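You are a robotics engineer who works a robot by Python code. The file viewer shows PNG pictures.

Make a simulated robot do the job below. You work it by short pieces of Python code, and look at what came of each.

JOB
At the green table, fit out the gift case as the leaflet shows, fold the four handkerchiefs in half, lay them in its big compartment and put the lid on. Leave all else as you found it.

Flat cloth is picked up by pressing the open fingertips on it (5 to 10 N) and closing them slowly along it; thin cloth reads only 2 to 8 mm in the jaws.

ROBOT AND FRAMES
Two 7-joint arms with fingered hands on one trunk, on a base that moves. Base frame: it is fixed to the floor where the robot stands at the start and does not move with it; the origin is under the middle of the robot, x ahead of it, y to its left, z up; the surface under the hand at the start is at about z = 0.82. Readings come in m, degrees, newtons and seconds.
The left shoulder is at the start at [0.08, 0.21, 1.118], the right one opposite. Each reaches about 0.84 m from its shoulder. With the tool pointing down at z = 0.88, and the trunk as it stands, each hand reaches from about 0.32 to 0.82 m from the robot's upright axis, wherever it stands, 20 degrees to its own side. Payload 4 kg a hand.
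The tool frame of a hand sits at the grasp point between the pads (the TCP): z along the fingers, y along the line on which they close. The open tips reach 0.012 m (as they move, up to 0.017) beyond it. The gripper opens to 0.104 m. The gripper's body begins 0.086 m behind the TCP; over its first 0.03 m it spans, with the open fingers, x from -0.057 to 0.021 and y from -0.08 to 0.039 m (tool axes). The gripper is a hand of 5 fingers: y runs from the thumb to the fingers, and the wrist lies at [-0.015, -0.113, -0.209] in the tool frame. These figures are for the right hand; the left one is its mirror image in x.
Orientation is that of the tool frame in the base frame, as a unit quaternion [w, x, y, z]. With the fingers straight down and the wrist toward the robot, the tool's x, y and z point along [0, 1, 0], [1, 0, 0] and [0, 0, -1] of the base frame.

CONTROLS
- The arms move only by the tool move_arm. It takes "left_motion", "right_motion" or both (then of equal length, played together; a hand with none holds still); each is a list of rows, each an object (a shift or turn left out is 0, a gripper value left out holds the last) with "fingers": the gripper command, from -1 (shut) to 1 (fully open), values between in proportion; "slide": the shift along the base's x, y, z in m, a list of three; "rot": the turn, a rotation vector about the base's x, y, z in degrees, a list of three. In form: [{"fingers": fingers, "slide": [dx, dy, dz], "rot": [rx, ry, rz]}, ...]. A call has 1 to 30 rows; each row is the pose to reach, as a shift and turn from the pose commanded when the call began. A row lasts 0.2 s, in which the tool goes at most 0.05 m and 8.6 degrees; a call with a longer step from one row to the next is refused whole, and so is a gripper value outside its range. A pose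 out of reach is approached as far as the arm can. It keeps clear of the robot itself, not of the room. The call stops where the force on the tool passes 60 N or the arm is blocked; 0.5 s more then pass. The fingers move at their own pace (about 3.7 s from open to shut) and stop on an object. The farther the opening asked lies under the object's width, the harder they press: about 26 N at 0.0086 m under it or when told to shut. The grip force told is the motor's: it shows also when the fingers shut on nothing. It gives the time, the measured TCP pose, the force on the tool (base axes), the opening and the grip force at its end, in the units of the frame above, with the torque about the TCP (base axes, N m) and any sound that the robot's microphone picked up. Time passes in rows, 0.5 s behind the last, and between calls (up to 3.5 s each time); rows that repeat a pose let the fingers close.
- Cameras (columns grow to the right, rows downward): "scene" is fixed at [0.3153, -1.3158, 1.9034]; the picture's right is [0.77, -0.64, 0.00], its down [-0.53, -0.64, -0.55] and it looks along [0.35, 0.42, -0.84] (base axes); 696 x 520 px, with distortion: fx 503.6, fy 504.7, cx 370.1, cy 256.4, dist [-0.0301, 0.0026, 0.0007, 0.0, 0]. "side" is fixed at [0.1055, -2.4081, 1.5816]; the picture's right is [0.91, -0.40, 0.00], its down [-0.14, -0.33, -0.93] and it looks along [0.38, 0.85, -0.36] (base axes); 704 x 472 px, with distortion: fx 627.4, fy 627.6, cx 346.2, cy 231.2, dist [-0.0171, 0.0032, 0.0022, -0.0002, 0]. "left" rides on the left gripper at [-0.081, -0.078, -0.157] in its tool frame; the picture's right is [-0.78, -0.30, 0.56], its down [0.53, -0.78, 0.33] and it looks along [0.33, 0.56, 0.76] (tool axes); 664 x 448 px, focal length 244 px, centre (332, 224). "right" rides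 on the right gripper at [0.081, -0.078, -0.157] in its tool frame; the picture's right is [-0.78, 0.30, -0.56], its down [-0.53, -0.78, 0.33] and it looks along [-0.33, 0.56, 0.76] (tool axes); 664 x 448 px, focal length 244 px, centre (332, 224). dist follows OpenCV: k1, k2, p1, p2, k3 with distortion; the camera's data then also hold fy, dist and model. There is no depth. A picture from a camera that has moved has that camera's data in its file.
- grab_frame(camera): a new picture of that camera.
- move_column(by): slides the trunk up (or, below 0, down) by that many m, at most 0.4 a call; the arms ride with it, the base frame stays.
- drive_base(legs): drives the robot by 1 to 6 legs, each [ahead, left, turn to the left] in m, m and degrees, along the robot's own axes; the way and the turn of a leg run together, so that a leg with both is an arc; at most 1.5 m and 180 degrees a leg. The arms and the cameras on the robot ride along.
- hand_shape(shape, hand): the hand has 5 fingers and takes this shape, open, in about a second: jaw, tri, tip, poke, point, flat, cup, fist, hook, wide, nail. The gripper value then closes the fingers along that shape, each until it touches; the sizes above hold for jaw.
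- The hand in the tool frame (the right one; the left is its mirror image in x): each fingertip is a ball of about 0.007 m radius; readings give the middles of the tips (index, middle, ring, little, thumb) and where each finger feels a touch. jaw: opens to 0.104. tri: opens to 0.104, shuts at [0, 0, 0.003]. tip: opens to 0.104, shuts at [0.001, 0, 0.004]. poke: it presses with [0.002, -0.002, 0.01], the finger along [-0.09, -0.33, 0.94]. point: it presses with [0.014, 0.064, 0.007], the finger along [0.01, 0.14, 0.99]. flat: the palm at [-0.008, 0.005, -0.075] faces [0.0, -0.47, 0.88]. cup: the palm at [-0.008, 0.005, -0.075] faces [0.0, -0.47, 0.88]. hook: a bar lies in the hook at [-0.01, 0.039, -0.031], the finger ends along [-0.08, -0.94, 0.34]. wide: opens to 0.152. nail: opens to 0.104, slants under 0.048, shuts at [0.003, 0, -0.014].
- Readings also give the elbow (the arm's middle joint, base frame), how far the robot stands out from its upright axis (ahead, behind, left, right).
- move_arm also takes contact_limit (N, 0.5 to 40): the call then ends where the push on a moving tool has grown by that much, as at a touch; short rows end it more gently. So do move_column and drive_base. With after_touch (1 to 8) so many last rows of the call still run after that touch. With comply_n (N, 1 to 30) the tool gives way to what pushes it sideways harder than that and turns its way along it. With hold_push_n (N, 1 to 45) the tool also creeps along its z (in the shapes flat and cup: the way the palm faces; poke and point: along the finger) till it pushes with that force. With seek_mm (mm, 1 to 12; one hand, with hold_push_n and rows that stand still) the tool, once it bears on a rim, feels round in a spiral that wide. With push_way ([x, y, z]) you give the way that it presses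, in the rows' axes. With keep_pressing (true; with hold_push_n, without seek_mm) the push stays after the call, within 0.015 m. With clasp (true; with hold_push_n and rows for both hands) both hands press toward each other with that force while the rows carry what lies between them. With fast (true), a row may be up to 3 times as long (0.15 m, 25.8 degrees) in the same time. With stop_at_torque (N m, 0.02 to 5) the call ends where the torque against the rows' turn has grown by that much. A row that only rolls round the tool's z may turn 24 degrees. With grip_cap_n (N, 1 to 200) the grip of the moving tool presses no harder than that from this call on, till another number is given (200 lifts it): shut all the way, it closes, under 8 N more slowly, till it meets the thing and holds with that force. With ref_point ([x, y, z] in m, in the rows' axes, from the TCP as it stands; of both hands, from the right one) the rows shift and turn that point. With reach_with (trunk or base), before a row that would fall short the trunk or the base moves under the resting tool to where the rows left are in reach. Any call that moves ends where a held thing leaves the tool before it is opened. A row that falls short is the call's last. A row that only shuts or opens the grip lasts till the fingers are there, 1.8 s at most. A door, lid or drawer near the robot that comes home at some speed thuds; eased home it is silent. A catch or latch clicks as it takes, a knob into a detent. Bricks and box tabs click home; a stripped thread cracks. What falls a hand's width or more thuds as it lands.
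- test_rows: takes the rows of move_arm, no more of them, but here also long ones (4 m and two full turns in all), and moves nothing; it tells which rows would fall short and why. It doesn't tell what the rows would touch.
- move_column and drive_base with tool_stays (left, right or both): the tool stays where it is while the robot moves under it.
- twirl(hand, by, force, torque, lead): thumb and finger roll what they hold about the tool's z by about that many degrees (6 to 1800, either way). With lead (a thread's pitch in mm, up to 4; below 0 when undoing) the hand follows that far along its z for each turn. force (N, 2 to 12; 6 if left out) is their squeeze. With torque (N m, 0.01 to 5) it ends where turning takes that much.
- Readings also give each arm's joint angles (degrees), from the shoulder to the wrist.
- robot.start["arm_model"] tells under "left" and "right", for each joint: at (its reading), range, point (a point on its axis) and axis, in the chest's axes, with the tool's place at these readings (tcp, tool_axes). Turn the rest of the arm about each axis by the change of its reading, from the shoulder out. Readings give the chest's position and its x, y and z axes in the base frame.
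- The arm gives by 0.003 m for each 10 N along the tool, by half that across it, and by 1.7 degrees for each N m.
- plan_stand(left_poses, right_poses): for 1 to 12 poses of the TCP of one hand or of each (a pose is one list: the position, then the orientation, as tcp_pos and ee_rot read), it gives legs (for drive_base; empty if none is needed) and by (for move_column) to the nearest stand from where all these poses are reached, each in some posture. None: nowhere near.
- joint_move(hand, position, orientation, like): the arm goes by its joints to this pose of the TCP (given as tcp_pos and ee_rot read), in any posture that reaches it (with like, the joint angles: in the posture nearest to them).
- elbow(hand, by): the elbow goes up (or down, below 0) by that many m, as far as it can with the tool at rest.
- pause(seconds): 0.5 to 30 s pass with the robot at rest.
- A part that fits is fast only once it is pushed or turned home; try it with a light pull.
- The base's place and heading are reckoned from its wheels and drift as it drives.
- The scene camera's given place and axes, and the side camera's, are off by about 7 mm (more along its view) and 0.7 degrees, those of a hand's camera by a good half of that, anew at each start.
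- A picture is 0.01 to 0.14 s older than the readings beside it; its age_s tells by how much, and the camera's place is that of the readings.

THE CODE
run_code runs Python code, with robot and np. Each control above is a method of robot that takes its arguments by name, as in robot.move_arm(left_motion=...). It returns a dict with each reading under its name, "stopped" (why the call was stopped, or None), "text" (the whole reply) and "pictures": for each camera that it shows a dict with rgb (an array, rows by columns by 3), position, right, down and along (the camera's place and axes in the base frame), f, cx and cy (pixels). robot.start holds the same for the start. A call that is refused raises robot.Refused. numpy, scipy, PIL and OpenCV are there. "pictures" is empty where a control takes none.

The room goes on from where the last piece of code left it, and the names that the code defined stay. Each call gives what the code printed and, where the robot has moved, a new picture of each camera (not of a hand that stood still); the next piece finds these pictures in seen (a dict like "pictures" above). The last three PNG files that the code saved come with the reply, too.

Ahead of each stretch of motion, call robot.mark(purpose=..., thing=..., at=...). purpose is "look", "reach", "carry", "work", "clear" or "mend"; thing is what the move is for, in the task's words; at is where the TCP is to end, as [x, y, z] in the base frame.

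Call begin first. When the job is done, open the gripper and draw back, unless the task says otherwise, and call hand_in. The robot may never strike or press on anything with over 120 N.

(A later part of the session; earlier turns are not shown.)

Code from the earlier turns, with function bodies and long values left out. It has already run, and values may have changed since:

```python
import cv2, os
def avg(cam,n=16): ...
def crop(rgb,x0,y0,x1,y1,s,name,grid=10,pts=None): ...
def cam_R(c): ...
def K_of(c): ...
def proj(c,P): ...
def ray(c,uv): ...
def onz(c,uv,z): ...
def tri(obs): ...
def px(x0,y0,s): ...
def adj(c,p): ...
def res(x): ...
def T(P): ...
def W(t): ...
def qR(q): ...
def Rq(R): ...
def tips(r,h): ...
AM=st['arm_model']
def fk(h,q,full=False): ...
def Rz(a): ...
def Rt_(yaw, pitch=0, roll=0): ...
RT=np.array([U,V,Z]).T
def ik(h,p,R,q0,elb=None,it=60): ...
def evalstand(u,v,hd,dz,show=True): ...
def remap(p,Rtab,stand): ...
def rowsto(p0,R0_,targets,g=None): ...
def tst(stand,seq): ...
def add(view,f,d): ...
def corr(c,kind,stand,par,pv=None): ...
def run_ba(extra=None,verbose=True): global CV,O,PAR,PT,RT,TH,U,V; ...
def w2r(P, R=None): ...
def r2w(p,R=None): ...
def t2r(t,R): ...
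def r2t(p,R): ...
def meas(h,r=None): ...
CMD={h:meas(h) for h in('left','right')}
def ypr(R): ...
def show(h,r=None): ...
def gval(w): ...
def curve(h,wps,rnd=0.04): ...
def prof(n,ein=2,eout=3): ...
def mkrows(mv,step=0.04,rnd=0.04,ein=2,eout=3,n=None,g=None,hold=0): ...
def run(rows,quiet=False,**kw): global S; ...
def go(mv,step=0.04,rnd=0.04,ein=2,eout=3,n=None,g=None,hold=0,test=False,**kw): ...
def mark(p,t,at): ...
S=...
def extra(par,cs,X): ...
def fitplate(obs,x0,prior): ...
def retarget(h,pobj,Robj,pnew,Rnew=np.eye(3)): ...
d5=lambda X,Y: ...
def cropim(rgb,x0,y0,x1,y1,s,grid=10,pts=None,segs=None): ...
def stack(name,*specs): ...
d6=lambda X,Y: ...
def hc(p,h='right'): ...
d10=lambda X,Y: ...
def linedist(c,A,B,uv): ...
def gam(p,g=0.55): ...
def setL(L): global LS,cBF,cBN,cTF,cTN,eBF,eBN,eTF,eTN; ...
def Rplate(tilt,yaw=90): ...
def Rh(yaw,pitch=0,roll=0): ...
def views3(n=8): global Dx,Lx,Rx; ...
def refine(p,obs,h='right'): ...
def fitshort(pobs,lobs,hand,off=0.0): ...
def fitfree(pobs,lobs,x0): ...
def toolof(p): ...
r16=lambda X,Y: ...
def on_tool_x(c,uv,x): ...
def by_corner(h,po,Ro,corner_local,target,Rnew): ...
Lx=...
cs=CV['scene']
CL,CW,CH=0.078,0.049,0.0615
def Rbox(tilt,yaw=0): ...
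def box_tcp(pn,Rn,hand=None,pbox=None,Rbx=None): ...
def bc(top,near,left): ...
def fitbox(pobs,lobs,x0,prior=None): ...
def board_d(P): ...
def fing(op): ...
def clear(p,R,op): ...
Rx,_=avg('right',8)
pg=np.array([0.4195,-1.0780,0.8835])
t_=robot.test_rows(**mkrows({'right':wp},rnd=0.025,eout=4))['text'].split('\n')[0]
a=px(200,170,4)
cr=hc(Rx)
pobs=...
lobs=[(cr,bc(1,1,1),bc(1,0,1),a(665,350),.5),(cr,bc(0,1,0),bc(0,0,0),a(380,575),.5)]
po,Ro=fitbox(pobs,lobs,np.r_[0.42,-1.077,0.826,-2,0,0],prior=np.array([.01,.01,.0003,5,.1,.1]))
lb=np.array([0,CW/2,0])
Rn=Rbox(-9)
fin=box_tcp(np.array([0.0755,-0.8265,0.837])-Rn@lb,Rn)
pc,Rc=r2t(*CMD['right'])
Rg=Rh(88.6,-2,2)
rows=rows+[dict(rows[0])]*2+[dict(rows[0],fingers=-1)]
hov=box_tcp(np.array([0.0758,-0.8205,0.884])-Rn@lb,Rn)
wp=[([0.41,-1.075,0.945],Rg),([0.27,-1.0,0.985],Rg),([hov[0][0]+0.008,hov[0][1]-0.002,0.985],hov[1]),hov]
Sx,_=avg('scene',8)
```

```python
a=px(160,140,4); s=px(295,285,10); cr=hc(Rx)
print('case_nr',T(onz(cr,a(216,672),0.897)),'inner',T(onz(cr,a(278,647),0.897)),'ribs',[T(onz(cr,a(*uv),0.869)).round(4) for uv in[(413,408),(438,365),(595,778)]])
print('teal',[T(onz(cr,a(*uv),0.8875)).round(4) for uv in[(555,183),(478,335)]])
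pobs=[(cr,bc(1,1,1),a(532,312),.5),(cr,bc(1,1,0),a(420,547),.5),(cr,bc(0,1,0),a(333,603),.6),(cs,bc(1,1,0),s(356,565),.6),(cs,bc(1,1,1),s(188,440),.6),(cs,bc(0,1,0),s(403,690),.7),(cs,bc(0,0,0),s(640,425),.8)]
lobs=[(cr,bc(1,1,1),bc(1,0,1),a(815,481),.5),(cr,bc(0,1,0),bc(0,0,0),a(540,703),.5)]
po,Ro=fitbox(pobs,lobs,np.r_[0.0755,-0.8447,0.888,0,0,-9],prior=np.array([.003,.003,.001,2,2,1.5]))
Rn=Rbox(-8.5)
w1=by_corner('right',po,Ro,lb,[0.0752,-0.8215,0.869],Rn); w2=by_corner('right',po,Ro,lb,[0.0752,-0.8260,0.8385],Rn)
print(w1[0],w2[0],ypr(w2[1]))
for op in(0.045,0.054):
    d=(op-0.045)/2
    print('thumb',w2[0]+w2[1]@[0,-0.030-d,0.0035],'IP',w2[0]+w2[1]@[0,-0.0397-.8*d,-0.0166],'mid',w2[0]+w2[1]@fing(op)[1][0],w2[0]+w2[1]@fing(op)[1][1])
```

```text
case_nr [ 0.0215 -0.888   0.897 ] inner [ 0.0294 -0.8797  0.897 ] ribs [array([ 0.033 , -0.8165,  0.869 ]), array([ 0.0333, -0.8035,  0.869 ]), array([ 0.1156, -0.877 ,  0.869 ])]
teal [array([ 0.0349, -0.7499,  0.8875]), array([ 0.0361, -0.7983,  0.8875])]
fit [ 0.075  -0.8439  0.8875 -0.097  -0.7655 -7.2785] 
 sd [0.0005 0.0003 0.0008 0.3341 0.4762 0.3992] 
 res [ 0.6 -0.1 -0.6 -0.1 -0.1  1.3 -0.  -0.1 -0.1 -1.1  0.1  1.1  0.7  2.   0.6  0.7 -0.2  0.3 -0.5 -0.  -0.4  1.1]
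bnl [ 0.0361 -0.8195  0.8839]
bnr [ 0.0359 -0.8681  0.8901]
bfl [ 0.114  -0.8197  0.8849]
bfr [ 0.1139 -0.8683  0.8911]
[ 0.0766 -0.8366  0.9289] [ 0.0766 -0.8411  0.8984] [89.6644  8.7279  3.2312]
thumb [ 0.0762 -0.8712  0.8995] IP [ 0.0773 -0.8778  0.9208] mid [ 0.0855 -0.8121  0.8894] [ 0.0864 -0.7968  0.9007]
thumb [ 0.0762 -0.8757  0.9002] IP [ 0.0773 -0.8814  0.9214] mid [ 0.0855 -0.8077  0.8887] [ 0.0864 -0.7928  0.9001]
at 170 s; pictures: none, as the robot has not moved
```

```python
w2=by_corner('right',po,Ro,lb,[0.0752,-0.8255,0.8415],Rn); print(w2[0])
mark('carry','orange carton (hand balm)',w2[0])
r=go({'right':[w1,w2]},step=0.012,rnd=0.005,ein=1,eout=2,contact_limit=10)
if not r['stopped']:
    mark('clear','orange carton (hand balm)',w2[0])
    run({'right_motion':[{'fingers':gval(0.053)}]})
views3(); Sx,_=avg('scene',8)
stack('a.png',(Rx,180,130,420,380,4),(Sx,295,285,375,375,7))
```

```text
[ 0.0766 -0.8406  0.9014]
right tcp [ 0.0755 -0.841   0.9011] yaw,aboutV,aboutU [89.39  8.81  3.67] cmd [ 0.0766 -0.8406  0.9014] [89.66  8.73  3.23] F [-0.8 -1.1 -1.8] M [ 0.3  -0.13  0.09] w 0.0447 grip 11.1
t 172.1 rows 6 stopped: None ['right_touch: [[0.0089, 0.0251, 0.0039], [-0.0091, 0.0252, 0.0028], -, -, [-0.0002, -0.025, 0.0028]]', "right joints allow a turn about the tool's z of: [70.0, -190.0]"]
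right tcp [ 0.0754 -0.8406  0.9008] yaw,aboutV,aboutU [89.39  8.81  3.67] cmd [ 0.0766 -0.8406  0.9014] [89.66  8.73  3.23] F [ 0.3 -0.7  0. ] M [0.34 0.05 0.18] w 0.0519 grip 0.0
t 173.4 rows 1 stopped: None ['right_touch: [-, -, -, -, [0.0042, -0.0386, 0.0088]]', "right joints allow a turn about the tool's z of: [70.0, -190.0]"]
at 173 s; pictures: scene, right, side, a.png
```

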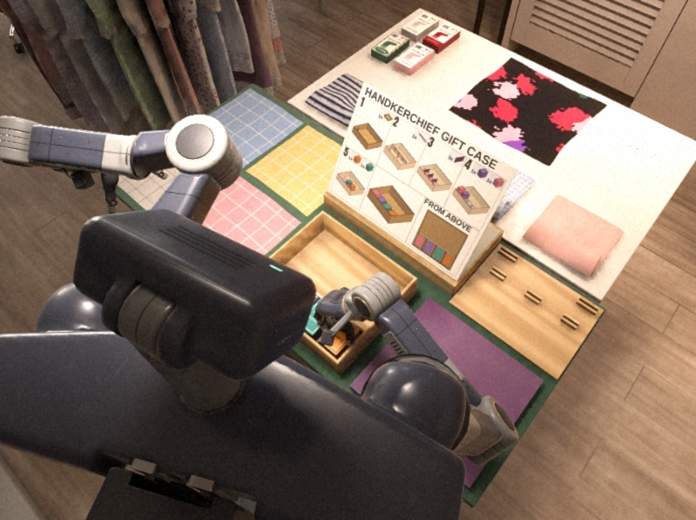

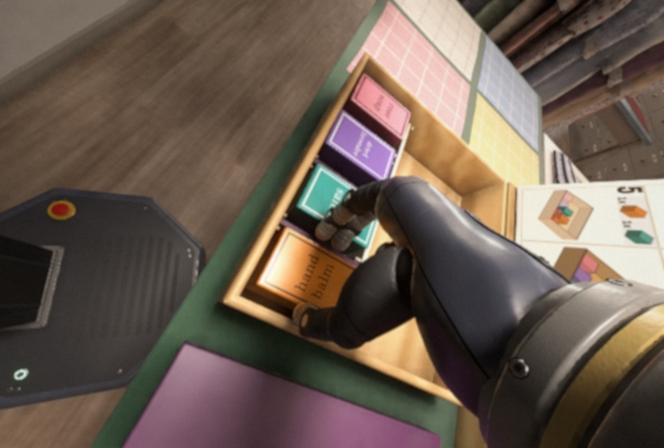

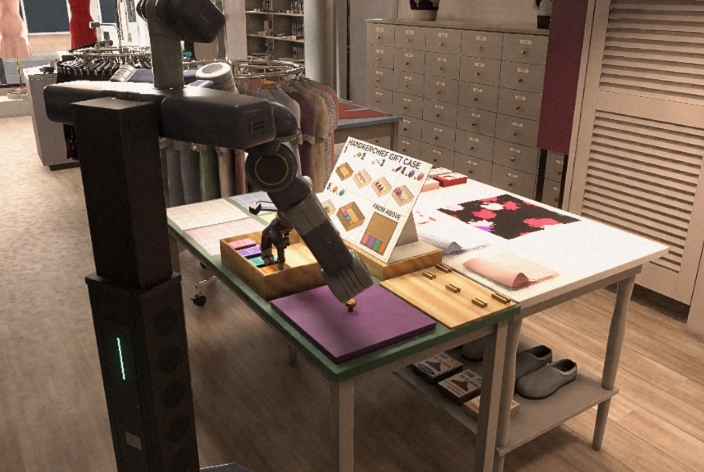

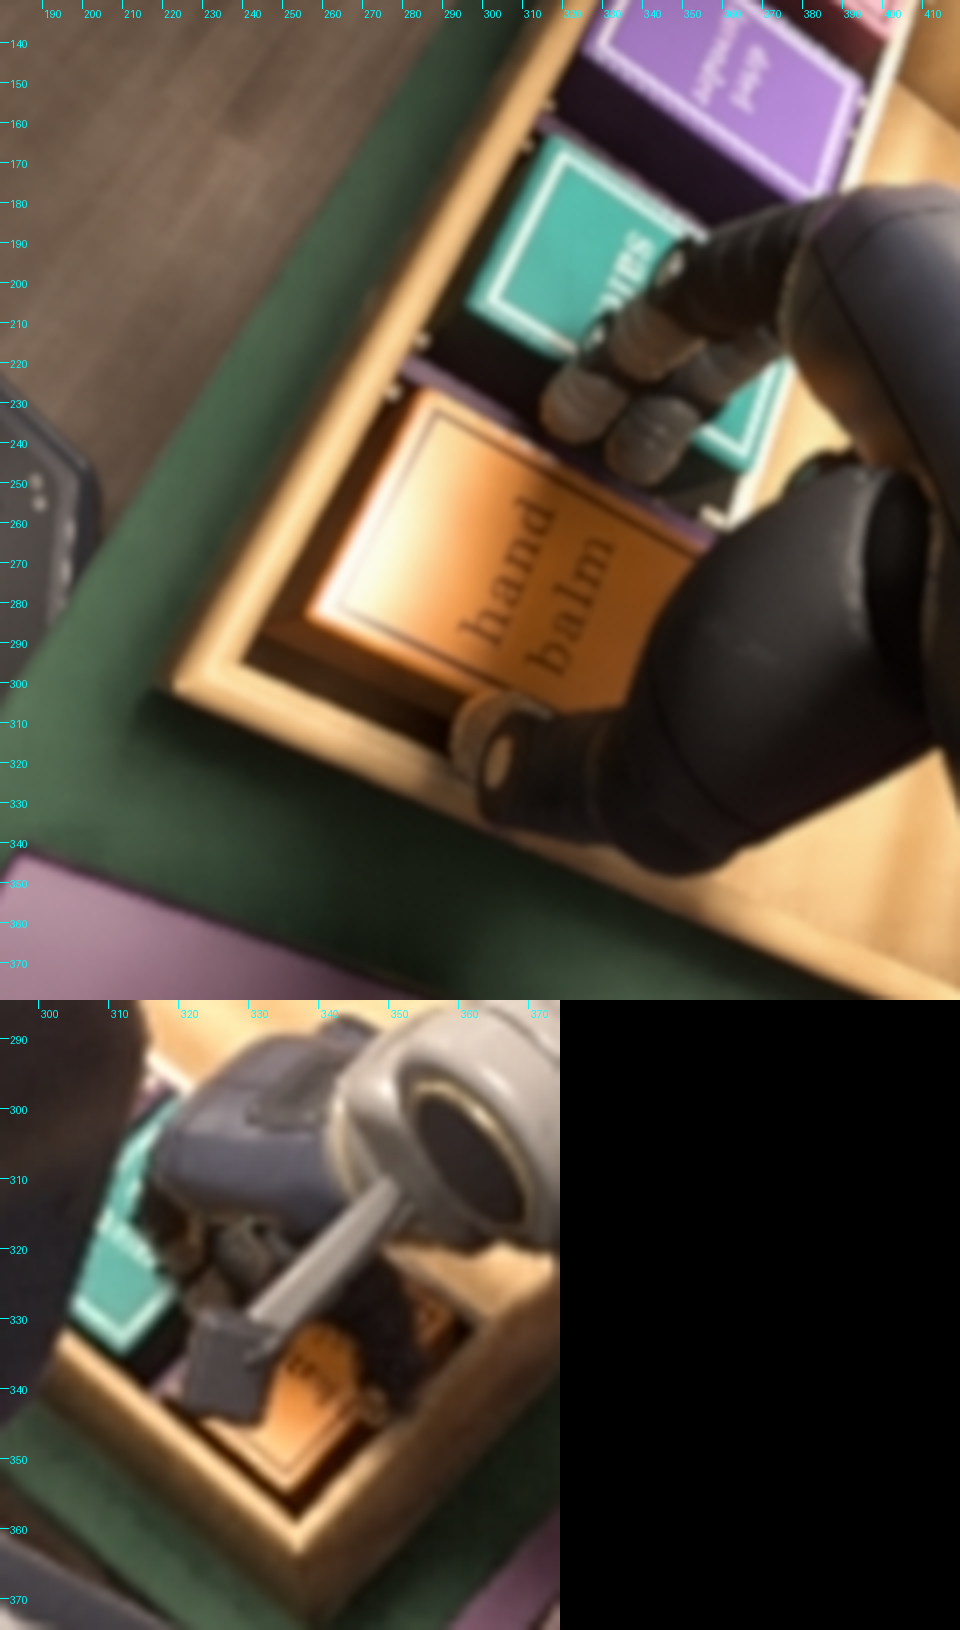

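```python
for h in('left','right'):
    for k,v in AM[h].items(): print(h,k,np.round(v,3).tolist() if not isinstance(v,str) else v)
print(S['text']); print(robot.start['text'])
```

```text
left at [-46.77, 65.69, 26.17, 100.34, -45.1, -115.39, -9.54]
left range [[-107.0, 107.0], [-66.0, 124.0], [-147.0, 147.0], [2.0, 147.0], [-164.0, 164.0], [-115.0, 115.0], [-172.0, 172.0]]
left point [[0.077, 0.211, 0.07], [0.077, 0.211, 0.0], [0.133, 0.151, -0.037], [0.253, 0.011, -0.139], [0.282, 0.039, -0.05], [0.374, 0.07, 0.13], [0.416, 0.07, 0.074]]
left axis [[-0.003, 0.001, 1.0], [-0.729, -0.685, -0.001], [-0.625, 0.664, 0.409], [-0.531, -0.747, 0.401], [-0.451, -0.152, -0.88], [0.134, -0.986, 0.102], [-0.604, 0.0, 0.797]]
Traceback (most recent call last):
  File "code97", line 2, in <module>
    for k,v in AM[h].items(): print(h,k,np.round(v,3).tolist() if not isinstance(v,str) else v)
                                        ~~~~~~~~^^^^^
numpy._core._exceptions._UFuncOutputCastingError: Cannot cast ufunc 'multiply' output from dtype('float64') to dtype('bool') with casting rule 'same_kind'
at 173 s; pictures: none, as the robot has not moved
```

```python
for h in('left','right'):
    for k,v in AM[h].items(): print(h,k,v)
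print(S['text']); print(robot.start['text'])
```

```text
left at [-46.77, 65.69, 26.17, 100.34, -45.1, -115.39, -9.54]
left range [[-107.0, 107.0], [-66.0, 124.0], [-147.0, 147.0], [2.0, 147.0], [-164.0, 164.0], [-115.0, 115.0], [-172.0, 172.0]]
left point [[0.0769, 0.2111, 0.0701], [0.0771, 0.211, 0.0001], [0.1334, 0.1512, -0.0367], [0.2532, 0.011, -0.1391], [0.2822, 0.0386, -0.0495], [0.3741, 0.0697, 0.1299], [0.4164, 0.0697, 0.0741]]
left axis [[-0.0026, 0.0009, 1.0], [-0.7286, -0.685, -0.0013], [-0.6253, 0.6644, 0.4094], [-0.5306, -0.7466, 0.4013], [-0.4507, -0.1524, -0.8796], [0.1341, -0.9857, 0.1022], [-0.604, 0.0005, 0.797]]
left slides [False, False, False, False, False, False, False]
left tcp [0.4882, 0.0545, -0.079]
left tool_axes [[-0.002, 1.0, -0.0021], [1.0, 0.002, 0.0027], [0.0027, -0.0021, -1.0]]
right at [11.66, 39.03, 5.83, 112.33, 7.41, -115.39, -11.99]
right range [[-107.0, 107.0], [-66.0, 124.0], [-147.0, 147.0], [2.0, 147.0], [-164.0, 164.0], [-115.0, 115.0], [-172.0, 172.0]]
right point [[0.0769, -0.2089, 0.0705], [0.0771, -0.209, 0.0005], [0.1328, -0.2205, -0.0693], [0.248, -0.2423, -0.2446], [0.2737, -0.2559, -0.1509], [0.3644, -0.2941, 0.0278], [0.4067, -0.2942, -0.028]]
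right axis [[0.0026, -0.0009, -1.0], [-0.202, -0.9794, 0.0004], [0.6188, -0.128, -0.7751], [-0.2781, -0.9584, -0.0638], [0.4446, -0.1873, 0.876], [-0.1659, -0.9782, -0.1249], [0.6047, -0.0008, -0.7965]]
right slides [False, False, False, False, False, False, False]
right tcp [0.4786, -0.2793, -0.1811]
right tool_axes [[0.0004, 1.0, -0.0007], [1.0, -0.0004, 0.0036], [0.0036, -0.0007, -1.0]]
time: 173.4
left_tcp_pos: [0.369, -0.5255, 1.1398]
left_ee_rot: [0.001, 0.646, 0.763, 0.0]
left_contact_force: [4.2, 2.0, 0.6]
left_mean force: [4.09, 1.7, 0.41]
left_ft_torque: [-0.48, 0.46, 0.1]
left_gripper_width: 0.1036
left_grip_force: 0.0
left_shape: jaw
left_fingertips: [[-0.0054, 0.0583, 0.0037], [0.0107, 0.0584, 0.0052], [0.0279, 0.0601, 0.0002], [0.0425, 0.0569, -0.0188], [0.0, -0.0597, 0.0019]]
left_joint angles: [-4.4, 108.9, 87.0, 98.0, -75.9, -108.0, -115.0]
left_elbow: [0.46, -0.749, 1.356]
right_tcp_pos: [0.544, -0.9267, 0.9008]
right_ee_rot: [-0.026, -0.073, 0.994, -0.079]
right_contact_force: [0.4, -0.6, 0.0]
right_mean force: [-0.03, -1.13, -0.28]
right_ft_torque: [0.33, 0.11, 0.18]
right_gripper_width: 0.0519
right_grip_force: 0.0
right_shape: tri
right_fingertips: [[0.0094, 0.0335, 0.0045], [-0.0082, 0.0332, 0.0039], [-0.0251, -0.0063, -0.0599], [-0.0364, -0.0079, -0.0653], [0.0001, -0.0337, 0.0032]]
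right_touch: [-, -, -, -, [0.0042, -0.0386, 0.0088]]
right_joint angles: [50.1, 31.1, -91.9, 115.5, 40.0, -82.8, -5.3]
right_elbow: [0.599, -1.278, 1.003]
right joints allow a turn about the tool's z of: [70.0, -190.0]
trunk travel left (down, up): [-0.634, 0.206]
robot x, y, heading: [0.2662, -1.0985, 35.9]
stands out: [0.5, 0.27, 0.51, 0.42]
chest position: [0.2672, -1.0954, 1.2593]
chest axes: [[0.8101, 0.5862, -0.0024], [-0.5862, 0.8101, -0.0004], [0.0017, 0.0017, 1.0]]
time: 0.0
left_tcp_pos: [0.4936, 0.0526, 1.0361]
left_ee_rot: [-0.001, 0.706, 0.708, -0.001]
left_contact_force: [0.0, 0.0, 0.0]
left_ft_torque: [0.0, 0.0, 0.0]
left_gripper_width: 0.1036
left_grip_force: 0.1
left_shape: jaw
left_fingertips: [[-0.0054, 0.0583, 0.0037], [0.0107, 0.0584, 0.0052], [0.0279, 0.0601, 0.0002], [0.0425, 0.0569, -0.0188], [0.0, -0.0597, 0.0019]]
left_joint angles: [-46.8, 65.7, 26.2, 100.3, -45.1, -115.4, -9.5]
left_elbow: [0.256, 0.01, 0.978]
right_tcp_pos: [0.4835, -0.281, 0.9334]
right_ee_rot: [-0.001, 0.707, 0.707, 0.0]
right_contact_force: [0.0, 0.0, 0.0]
right_ft_torque: [0.0, 0.0, 0.0]
right_gripper_width: 0.1036
right_grip_force: 0.1
right_shape: jaw
right_fingertips: [[0.0062, 0.0582, 0.0028], [-0.0109, 0.0587, 0.0039], [-0.0278, 0.0592, -0.0003], [-0.0431, 0.0568, -0.0191], [0.0002, -0.0588, 0.0018]]
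right_joint angles: [11.7, 39.0, 5.8, 112.3, 7.4, -115.4, -12.0]
right_elbow: [0.25, -0.243, 0.872]
trunk travel left (down, up): [-0.493, 0.347]
robot x, y, heading: [-0.0001, 0.0053, 0.1]
stands out: [0.57, 0.27, 0.3, 0.34]
chest position: [0.0029, -0.001, 1.1176]
chest axes: [[1.0, 0.0, -0.0026], [0.0, 1.0, 0.0009], [0.0026, -0.0009, 1.0]]
at 173 s; pictures: none, as the robot has not moved
```

```python
rng=np.random.default_rng(0)
def chestpose(p,Rtab,stand):
    u,v,hd,zc=stand; Rb=Rz(hd); return Rb.T@(np.array(p)-[u,v,zc]),Rb.T@Rtab
def sols(h,p,R,n=14):
    out=[]; rg=np.array(AM[h]['range'])
    for k in range(n):
        q0=np.array([rng.uniform(-40,70),rng.uniform(10,90),rng.uniform(-110,30),rng.uniform(50,120),rng.uniform(-20,90),rng.uniform(-110,-50),rng.uniform(-70,40)])
        q,e,P=ik(h,p,R,q0,it=40)
        if e<0.001: out.append((np.minimum(q-rg[:,0],rg[:,1]-q).min(),q,P[3]))
    return sorted(out,key=lambda a:-a[0])
def best(h,p,R,stand):
    s=sols(h,*chestpose(p,R,stand),n=4); sg=1 if h=='left' else -1
    s=[a for a in s if sg*a[2][1]>0.12 or a[2][0]>0.25]
    return s[0] if s else None
def pair(u,vc,z,sp=0.09,ti=20): return [('left',[u,vc+sp,z],Rh(-ti)),('right',[u,vc-sp,z],Rh(ti))]
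sets={'w pinch':pair(.143,-.134,.83),'w lift':pair(.11,-.134,.98),'b pinch':pair(.418,-.134,.83),'b lift':pair(.41,-.134,.98),
      'p pinch':pair(.143,-.40,.83),'p lift':pair(.11,-.40,.98),'y pinch':pair(.418,-.40,.83),'y lift':pair(.41,-.40,.98),'c hi':pair(.16,-.736,1.06),'c lo':pair(.26,-.736,.86)}
for stand in [(-0.245,-0.27,0,1.26),(-0.245,-0.27,0,1.36),(-0.245,-0.43,0,1.26),(-0.245,-0.43,0,1.36),(-0.245,-0.57,0,1.30)]:
    print(stand)
    for k,ps in sets.items():
        o=[]
        for h,p,R in ps:
            b_=best(h,p,R,stand); o.append('   none   ' if b_ is None else '%4.0f q=%s el=%s'%(b_[0],b_[1].round(0).astype(int).tolist(),(b_[2]+[0,0,stand[3]]).round(2).tolist()))
        print('  ',k,' | '.join(o))
```

```text
(-0.245, -0.27, 0, 1.26)
   w pinch   37 q=[-2, -11, 17, 110, 24, -69, -36] el=[0.0, 0.21, 0.97] |   47 q=[-39, 4, -5, 98, -15, -68, 26] el=[0.08, -0.21, 0.96]
   w lift   14 q=[93, 10, -75, 133, 30, -101, -20] el=[0.06, 0.25, 0.96] |   19 q=[13, 59, -89, 117, 26, -96, 74] el=[0.32, -0.29, 1.11]
   b pinch   44 q=[17, 44, -22, 46, 31, -54, -27] el=[0.26, 0.28, 1.03] |   28 q=[-16, 53, -23, 30, 12, -45, 11] el=[0.3, -0.15, 1.07]
   b lift   49 q=[36, 62, -59, 64, 53, -66, -4] el=[0.28, 0.38, 1.11] |   50 q=[-1, 67, -58, 52, 37, -64, 26] el=[0.35, -0.22, 1.13]
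   p pinch   47 q=[-18, 4, -27, 98, -14, -68, 27] el=[0.08, 0.22, 0.96] |   37 q=[49, -12, -27, 110, 20, -73, -45] el=[0.02, -0.15, 0.97]
   p lift   26 q=[14, 71, -97, 118, 34, -89, 84] el=[0.35, 0.3, 1.17] |   14 q=[92, 68, -104, 133, 49, -61, 26] el=[0.05, -0.49, 1.15]
   y pinch   29 q=[-10, 56, -48, 31, 28, -43, 18] el=[0.32, 0.18, 1.08] |   44 q=[32, 56, -72, 46, 60, -42, -11] el=[0.28, -0.35, 1.09]
   y lift   50 q=[3, 74, -75, 52, 50, -59, 32] el=[0.36, 0.25, 1.17] |   45 q=[31, 57, -46, 65, 44, -70, -8] el=[0.28, -0.35, 1.09]
   c hi   21 q=[-57, 85, -61, 23, 30, -76, 59] el=[0.25, -0.03, 1.23] |   20 q=[87, 65, -48, 73, 78, -93, -46] el=[0.08, -0.48, 1.12]
   c lo    none    |   38 q=[67, 55, -49, 40, 72, -67, -66] el=[0.16, -0.44, 1.08]
(-0.245, -0.27, 0, 1.36)
   w pinch   54 q=[43, -12, -19, 92, 26, -55, -55] el=[0.01, 0.16, 1.07] |   66 q=[-38, 2, -7, 80, -19, -49, 33] el=[0.07, -0.22, 1.06]
   w lift   25 q=[16, -13, 5, 122, 24, -80, -38] el=[-0.01, 0.19, 1.07] |   36 q=[-45, 3, -4, 108, -17, -79, 28] el=[0.08, -0.21, 1.06]
   b pinch   17 q=[15, 49, -37, 19, 55, -33, -40] el=[0.28, 0.28, 1.15] |    none   
   b lift   54 q=[33, 53, -58, 56, 48, -54, -11] el=[0.26, 0.35, 1.17] |   40 q=[-7, 56, -48, 42, 26, -53, 21] el=[0.32, -0.2, 1.18]
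   p pinch   66 q=[-36, 1, -8, 81, -18, -49, 32] el=[0.07, 0.22, 1.06] |   54 q=[-5, -12, 17, 92, 28, -50, -43] el=[-0.01, -0.21, 1.07]
   p lift   38 q=[56, -24, -88, 109, -28, -70, 4] el=[-0.01, 0.12, 1.09] |   25 q=[51, -16, -25, 122, 20, -83, -46] el=[0.01, -0.14, 1.08]
   y pinch    none    |   17 q=[13, 48, -31, 19, 50, -33, -40] el=[0.28, -0.27, 1.15]
   y lift   41 q=[-15, 51, -20, 43, 10, -56, 10] el=[0.29, 0.16, 1.16] |   54 q=[31, 50, -51, 56, 44, -56, -12] el=[0.26, -0.34, 1.16]
   c hi    none    |   20 q=[87, 53, -50, 70, 71, -86, -55] el=[0.07, -0.44, 1.17]
   c lo    none    |   10 q=[57, 62, -103, 12, -40, 51, 90] el=[0.2, -0.44, 1.22]
(-0.245, -0.43, 0, 1.26)
   w pinch   30 q=[67, 8, -21, 94, 36, -85, -63] el=[0.08, 0.23, 0.96] |   44 q=[-44, 30, -26, 69, -15, -71, 52] el=[0.18, -0.12, 0.99]
   w lift    9 q=[83, 23, -36, 113, 49, -106, -41] el=[0.08, 0.31, 0.98] |   21 q=[-21, 64, -77, 87, 27, -94, 78] el=[0.33, -0.13, 1.13]
   b pinch   22 q=[30, 56, -23, 24, 49, -53, -54] el=[0.28, 0.34, 1.08] |    none   
   b lift   46 q=[43, 65, -47, 48, 61, -68, -32] el=[0.26, 0.4, 1.12] |    none   
   p pinch   36 q=[44, -18, -43, 111, 4, -64, -27] el=[-0.01, 0.15, 0.98] |   39 q=[34, -14, -50, 108, -6, -62, -8] el=[-0.0, -0.17, 0.97]
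   p lift   12 q=[68, 38, -97, 135, 24, -89, 31] el=[0.13, 0.39, 1.02] |   16 q=[-20, 5, -8, 131, -5, -99, 7] el=[0.08, -0.21, 0.96]
   y pinch   45 q=[-5, 42, 1, 47, 11, -54, -20] el=[0.26, 0.19, 1.02] |   42 q=[11, 55, -67, 44, 42, -43, 14] el=[0.31, -0.27, 1.08]
   y lift   49 q=[24, 63, -60, 65, 46, -66, 11] el=[0.31, 0.33, 1.11] |   51 q=[17, 65, -64, 63, 44, -64, 19] el=[0.33, -0.3, 1.13]
   c hi   16 q=[-26, 68, -58, 79, 24, -99, 62] el=[0.33, 0.11, 1.14] |   20 q=[87, 54, -54, 106, 71, -94, -19] el=[0.07, -0.45, 1.07]
   c lo   46 q=[-35, 48, -34, 48, -1, -63, 45] el=[0.26, 0.1, 1.05] |   36 q=[47, 27, -15, 76, 36, -79, -51] el=[0.16, -0.3, 0.99]
(-0.245, -0.43, 0, 1.36)
   w pinch   45 q=[58, 6, -12, 77, 37, -70, -76] el=[0.08, 0.22, 1.06] |   48 q=[-29, 41, -74, 50, 3, -56, 79] el=[0.25, -0.13, 1.13]
   w lift   19 q=[67, 7, -15, 105, 37, -96, -62] el=[0.08, 0.23, 1.06] |   32 q=[-39, 32, -37, 79, -11, -83, 55] el=[0.2, -0.13, 1.1]
   b pinch    none    |    none   
   b lift   36 q=[38, 57, -38, 38, 55, -59, -43] el=[0.26, 0.37, 1.18] |    none   
   p pinch   48 q=[42, -18, -37, 93, 9, -46, -34] el=[-0.01, 0.15, 1.08] |   56 q=[-31, -10, 5, 90, -4, -44, 8] el=[0.02, -0.24, 1.07]
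   p lift   23 q=[43, -23, -43, 124, 1, -73, -28] el=[-0.03, 0.13, 1.09] |   27 q=[-16, -11, -11, 120, -6, -73, 6] el=[0.01, -0.23, 1.07]
   y pinch   19 q=[3, 48, -38, 21, 41, -29, -17] el=[0.29, 0.24, 1.15] |   14 q=[-5, 51, -45, 16, 43, -26, -6] el=[0.3, -0.21, 1.16]
   y lift   55 q=[14, 46, -40, 57, 29, -59, -2] el=[0.27, 0.27, 1.14] |   52 q=[2, 46, -29, 54, 20, -59, 1] el=[0.28, -0.23, 1.14]
   c hi   30 q=[-21, 64, -76, 76, 27, -85, 72] el=[0.34, 0.13, 1.23] |   15 q=[71, 26, -30, 103, 45, -100, -43] el=[0.11, -0.32, 1.08]
   c lo   24 q=[-38, 50, -45, 26, 3, -44, 56] el=[0.26, 0.09, 1.16] |   47 q=[26, 25, 17, 60, 27, -68, -69] el=[0.18, -0.25, 1.08]
(-0.245, -0.57, 0, 1.3)
   w pinch   31 q=[58, 28, 4, 61, 35, -84, -84] el=[0.14, 0.31, 1.03] |    none   
   w lift   14 q=[82, 35, -25, 83, 52, -101, -62] el=[0.09, 0.37, 1.05] |   37 q=[-51, 67, -62, 43, 19, -78, 72] el=[0.26, -0.01, 1.17]
   b pinch    none    |    none   
   b lift    none    |    none   
   p pinch   46 q=[-3, -10, 25, 101, 30, -65, -47] el=[0.01, 0.21, 1.01] |   52 q=[-9, 10, -45, 86, -16, -63, 39] el=[0.12, -0.22, 1.0]
   p lift   18 q=[-10, -3, 39, 127, 29, -97, -38] el=[0.05, 0.2, 1.0] |   21 q=[7, 45, -84, 109, 12, -94, 66] el=[0.28, -0.25, 1.09]
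   y pinch   33 q=[23, 47, -34, 35, 45, -45, -33] el=[0.26, 0.3, 1.08] |    1 q=[-25, 63, -58, 3, 48, -28, 14] el=[0.32, -0.11, 1.16]
   y lift   51 q=[35, 56, -51, 60, 49, -64, -14] el=[0.26, 0.36, 1.12] |   41 q=[-6, 68, -67, 43, 41, -56, 31] el=[0.35, -0.2, 1.18]
   c hi   13 q=[0, 51, -63, 106, 19, -102, 53] el=[0.3, 0.23, 1.1] |   24 q=[81, 46, -71, 123, 54, -88, 3] el=[0.09, -0.42, 1.09]
   c lo   55 q=[-39, 24, 5, 72, -12, -60, 16] el=[0.16, 0.14, 1.02] |   50 q=[54, 17, -48, 86, 30, -65, -29] el=[0.11, -0.28, 1.01]
at 173 s; pictures: none, as the robot has not moved
```

```python
Lx,_=avg('left',6); Sx,_=avg('scene',6); Dx,_=avg('side',6)
def planview(c,rgb,z,u0,u1,v0,v1,s=800):
    uu=np.arange(u1,u0,-1/s); vv=np.arange(v1,v0,-1/s); Uu,Vv=np.meshgrid(uu,vv,indexing='ij')
    P=W(np.c_[Uu.ravel(),Vv.ravel(),np.full(Uu.size,z)]); q=proj(c,P)
    q=np.array(q).reshape(Uu.shape+(2,)).astype(np.float32)
    front=((P-c['position'])@c['along']).reshape(Uu.shape)>0.02; q[~front]=-100
    return cv2.remap(rgb,q[...,0],q[...,1],cv2.INTER_CUBIC)
import cv2
crop(Sx,0,0,340,260,4,'a.png',grid=20); crop(Lx,0,100,340,448,3,'b.png',grid=20); crop(Dx,0,20,360,320,3,'c.png',grid=20)
```

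```text
at 173 s; pictures: a.png, b.png, c.png
```

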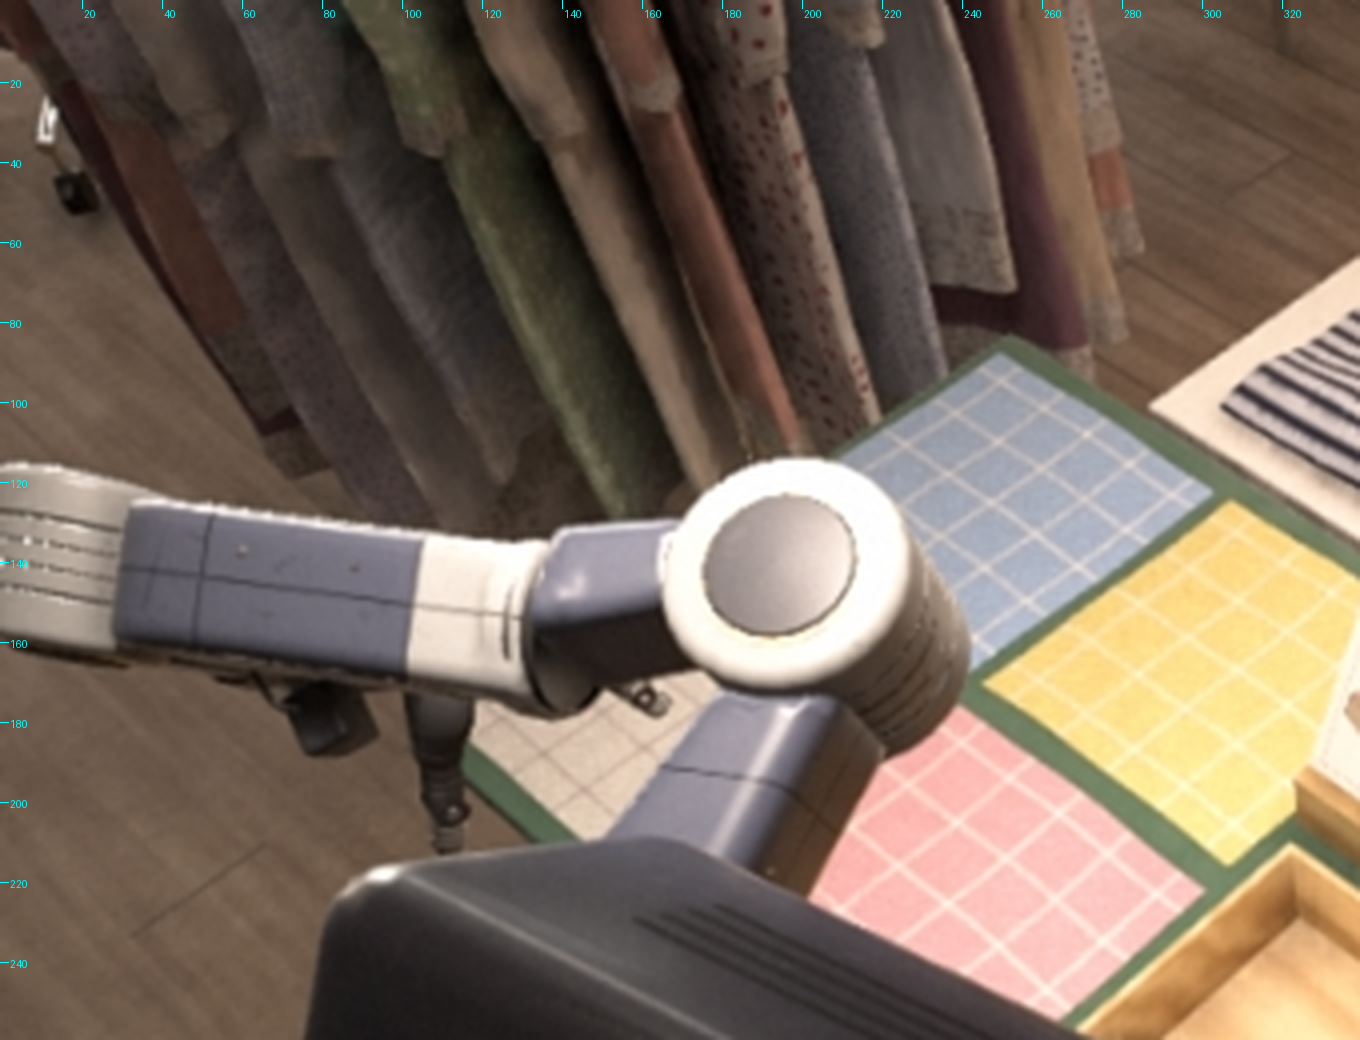

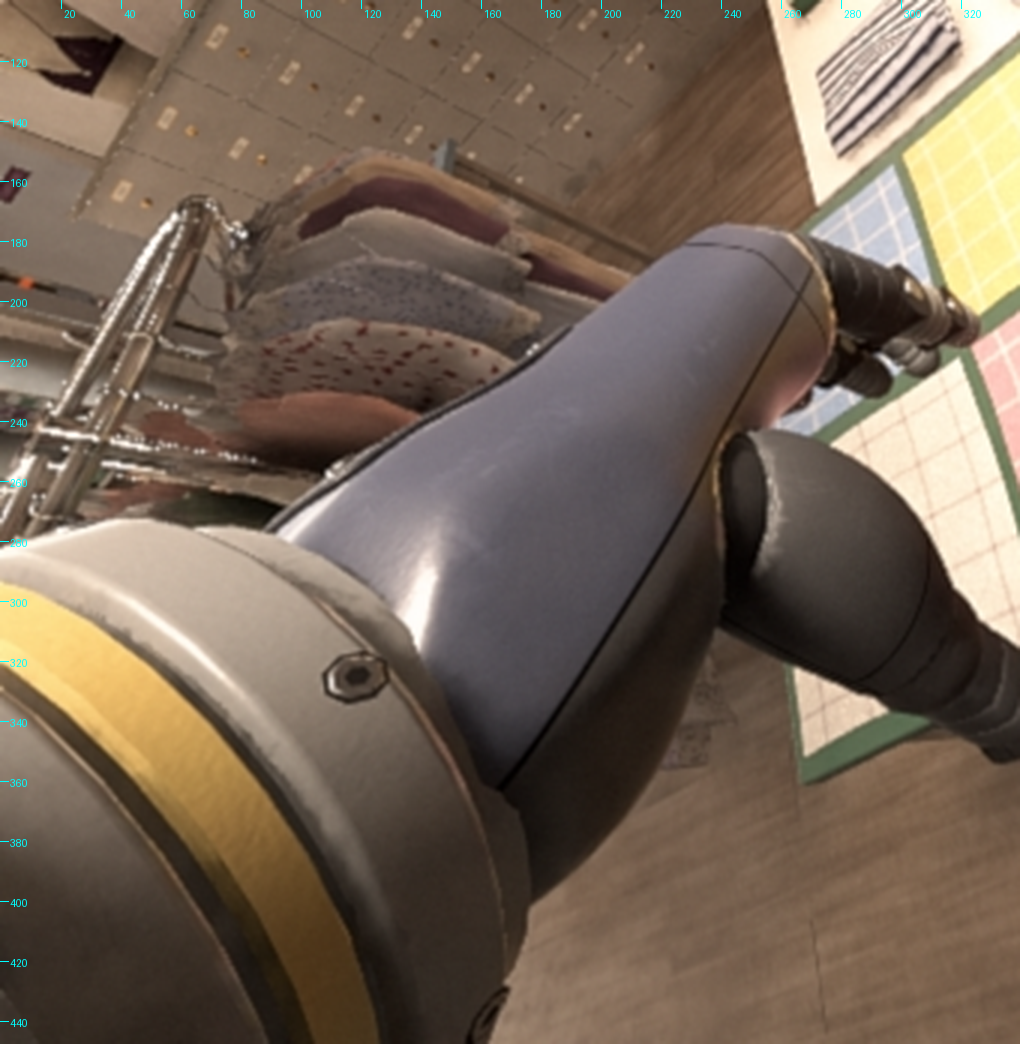

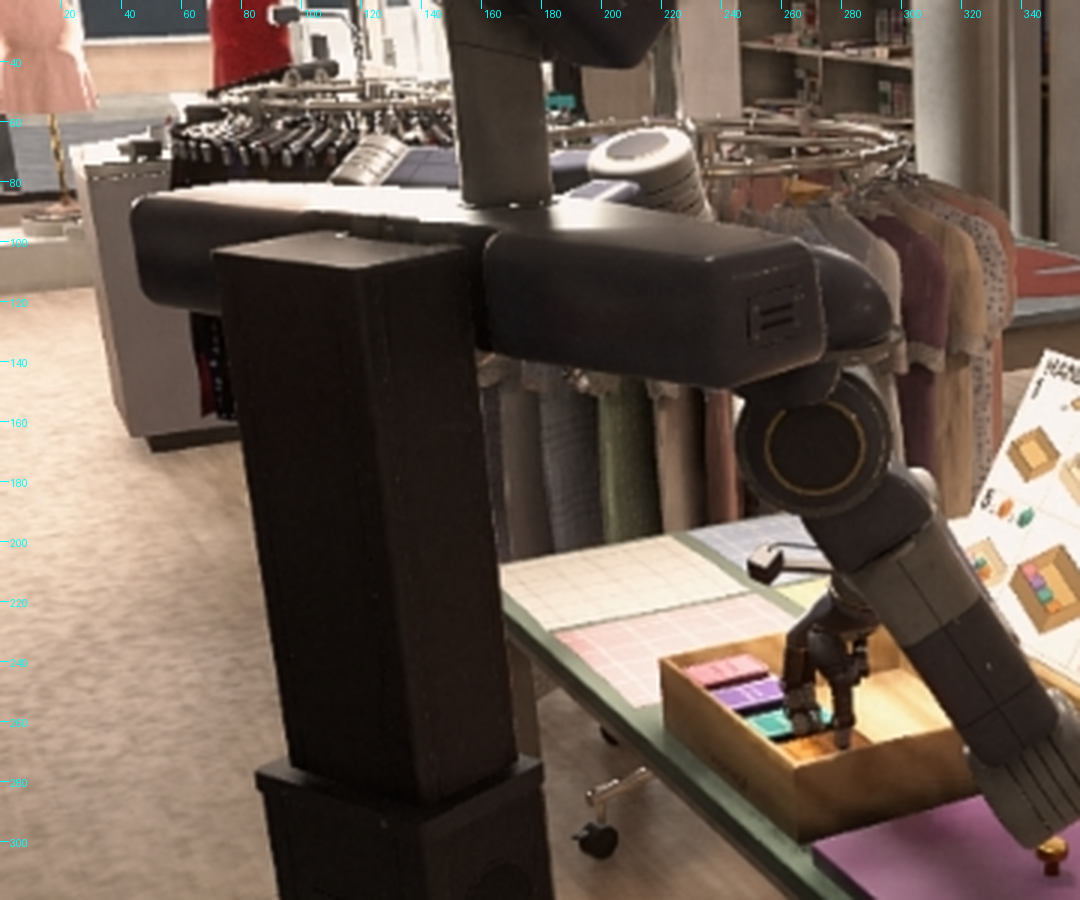

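```python
cs=CV['scene']; cd=CV['side']
for n,a_,b_ in [('green cuff',(108,37),(206,148)),('beige cuff',(139,33),(224,150)),('castor',(18,47),(198,300)),('grey cuff',(75,37),(188,146))]:
    P,e=tri([(cs,a_),(cd,b_)]); print(n,T(P),e)
# left arm posture change at the present stand
stand1=(-0.228,-0.967,26.5,1.259)
def rob2tab(p,R,stand): Rb=Rz(stand[2]); return Rb@np.array(p)+[stand[0],stand[1],0],Rb@R
tgtL=np.array([0.388,0.226,1.0]); RL=Rh(-20)
for s_ in sols('left',tgtL-[0,0,1.259],RL,n=20)[:20:2]: print(round(s_[0]),s_[1].round(0),s_[2].round(2))
```

```text
green cuff [0.3546 0.4116 0.9251] [array([ 5.5, -1.4]), array([-4.1,  0. ])]
beige cuff [0.4347 0.3779 0.9113] [array([ 2.6, -0.9]), array([-2.1,  0.2])]
castor [0.1748 0.4521 0.5868] [array([85.8, 89.1]), array([-30.9, -75.7])]
grey cuff [0.2872 0.4773 0.9322] [array([ 8.4, -1.5]), array([-5.9, -0.4])]
19 [ 84.  79. -99. 128.  58. -57.  31.] [ 0.09  0.51 -0.05]
19 [ 85.  63. -92. 128.  54. -71.  21.] [ 0.08  0.48 -0.14]
19 [ 85.  54. -87. 128.  52. -78.  15.] [ 0.08  0.45 -0.18]
19 [ 81.  35. -75. 128.  43. -92.   2.] [ 0.08  0.38 -0.25]
19 [ 80.  32. -73. 128.  42. -94.   0.] [ 0.09  0.37 -0.26]
14 [  68.   22.  -57.  128.   35. -101.   -9.] [ 0.1   0.31 -0.28]
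11 [  59.   18.  -45.  128.   32. -104.  -13.] [ 0.11  0.28 -0.29]
9 [  47.   15.  -32.  128.   29. -106.  -17.] [ 0.11  0.26 -0.29]
8 [  38.   14.  -22.  128.   27. -107.  -20.] [ 0.12  0.25 -0.3 ]
4 [  -0.   14.   20.  128.   19. -111.  -28.] [ 0.13  0.2  -0.3 ]
at 173 s; pictures: none, as the robot has not moved
```

```python
zc=1.30
q0=np.array(S['left_joint angles'])
for like in ([35,5,-20,118,25,-95,-25],[10,5,0,118,20,-95,-25],[60,20,-50,118,35,-90,-10]):
    q1,e,P=ik('left',np.array([0.39,0.226,1.0-zc]),RL,like,it=12)
    print(q1.round(0),e,P[3].round(2))
    for s_ in np.linspace(0,1,7):
        t_,R_,P,A=fk('left',q0+(q1-q0)*s_,True); pt,Rt2=rob2tab(t_+[0,0,zc],R_,stand1)
        print('   ',(t_+[0,0,zc]).round(2),'tab',pt.round(2),'z axis',Rt2[:,2].round(2),'elb',(P[3]+[0,0,zc]).round(2))
```

```text
[ 36.   5. -19. 125.  23. -98. -27.] 3.2701686108722517e-16 [ 0.08  0.22 -0.3 ]
    [0.41 0.4  1.18] tab [-0.04 -0.42  1.18] z axis [ 0.01  0.   -1.  ] elb [0.36 0.17 1.4 ]
    [0.38 0.5  1.19] tab [-0.11 -0.35  1.19] z axis [-0.14  0.17 -0.98] elb [0.38 0.2  1.3 ]
    [0.36 0.55 1.21] tab [-0.15 -0.31  1.21] z axis [-0.28  0.34 -0.9 ] elb [0.36 0.24 1.21]
    [0.38 0.55 1.21] tab [-0.13 -0.3   1.21] z axis [-0.33  0.49 -0.81] elb [0.31 0.27 1.12]
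    [0.42 0.5  1.16] tab [-0.07 -0.34  1.16] z axis [-0.26  0.54 -0.8 ] elb [0.24 0.27 1.06]
    [0.43 0.39 1.07] tab [-0.02 -0.43  1.07] z axis [-0.12  0.39 -0.91] elb [0.16 0.26 1.02]
    [0.39 0.23 1.  ] tab [ 0.02 -0.59  1.  ] z axis [-0. -0. -1.] elb [0.08 0.22 1.  ]
[ 14.   5.   4. 125.  22. -99. -29.] 1.8465750819365457e-16 [ 0.08  0.21 -0.3 ]
    [0.41 0.4  1.18] tab [-0.04 -0.42  1.18] z axis [ 0.01  0.   -1.  ] elb [0.36 0.17 1.4 ]
    [0.4  0.47 1.17] tab [-0.08 -0.37  1.17] z axis [-0.11  0.12 -0.99] elb [0.38 0.19 1.3 ]
    [0.39 0.51 1.17] tab [-0.1  -0.34  1.17] z axis [-0.2   0.26 -0.94] elb [0.36 0.2  1.21]
    [0.41 0.51 1.17] tab [-0.09 -0.33  1.17] z axis [-0.22  0.39 -0.89] elb [0.32 0.22 1.13]
    [0.44 0.46 1.13] tab [-0.04 -0.37  1.13] z axis [-0.16  0.44 -0.88] elb [0.26 0.23 1.06]
    [0.44 0.36 1.07] tab [ 0.   -0.45  1.07] z axis [-0.05  0.32 -0.94] elb [0.17 0.22 1.02]
    [0.39 0.23 1.  ] tab [ 0.02 -0.59  1.  ] z axis [-0. -0. -1.] elb [0.08 0.21 1.  ]
[ 69.   8. -54. 125.  26. -96. -22.] 2.7670784242069094e-16 [ 0.07  0.25 -0.3 ]
    [0.41 0.4  1.18] tab [-0.04 -0.42  1.18] z axis [ 0.01  0.   -1.  ] elb [0.36 0.17 1.4 ]
    [0.35 0.54 1.22] tab [-0.15 -0.33  1.22] z axis [-0.2   0.24 -0.95] elb [0.38 0.23 1.3 ]
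    [0.32 0.6  1.27] tab [-0.21 -0.29  1.27] z axis [-0.42  0.44 -0.8 ] elb [0.35 0.3  1.21]
    [0.34 0.6  1.28] tab [-0.19 -0.28  1.28] z axis [-0.5   0.58 -0.64] elb [0.29 0.34 1.13]
    [0.39 0.54 1.2 ] tab [-0.12 -0.3   1.2 ] z axis [-0.41  0.64 -0.66] elb [0.21 0.34 1.06]
    [0.41 0.42 1.07] tab [-0.05 -0.41  1.07] z axis [-0.22  0.47 -0.86] elb [0.13 0.31 1.02]
    [0.39 0.23 1.  ] tab [ 0.02 -0.59  1.  ] z axis [-0. -0. -1.] elb [0.07 0.25 1.  ]
at 173 s; pictures: none, as the robot has not moved
```

```python
def basepose():
    x,y,hd=S['robot x, y, heading']; P,Rw=r2w([x,y,0],Rz(hd)); t=T(P); Rr=RT.T@Rw; return t[0],t[1],np.degrees(np.arctan2(Rr[1,0],Rr[0,0]))
st=basepose(); print(st)
TI=20
pR,RR=rob2tab([0.386,0.046,1.0],Rh(TI),st); pL,RL_=rob2tab([0.386,0.226,1.0],Rh(-TI),st); print(pR,pL)
pc,Rc=r2t(*CMD['right'])
wp=[(pc+[0,0.003,0.05],Rc),(pR,RR)]
t_=robot.test_rows(**mkrows({'right':wp},rnd=0.03))['text'].split('\n')[0]; print(t_)
assert t_.startswith('every')
mark('clear','orange carton (hand balm)',pR)
r=go({'right':wp},rnd=0.03,g=gval(0.052))
Lx,_=avg('left',6); Rx,_=avg('right',6); Sx,_=avg('scene',6)
stack('a.png',(Lx,400,0,664,240,4),(Sx,240,200,430,380,4))
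print(S['right_joint angles'],S['right_elbow'])
```

```text
(np.float64(-0.22645317505619567), np.float64(-0.9652295433765756), np.float64(26.605007258373988))
[ 0.0981 -0.7512  1.    ] [ 0.0175 -0.5903  1.    ]
every row is in reach
right tcp [ 0.0977 -0.7516  0.9993] yaw,aboutV,aboutU [46.26  0.25  0.4 ] cmd [ 0.0981 -0.7512  1.    ] [46.61  0.    0.  ] F [-1.2 -3.2  1.4] M [ 0.31 -0.    0.21] w 0.0524 grip 0.1
t 175.8 rows 10 stopped: None ["right joints allow a turn about the tool's z of: [20.0, -230.0]"]
[7.6, 43.4, -67.7, 114.9, 15.4, -102.7, 51.9] [0.639, -1.142, 1.036]
at 176 s; pictures: scene, right, side, a.png
```

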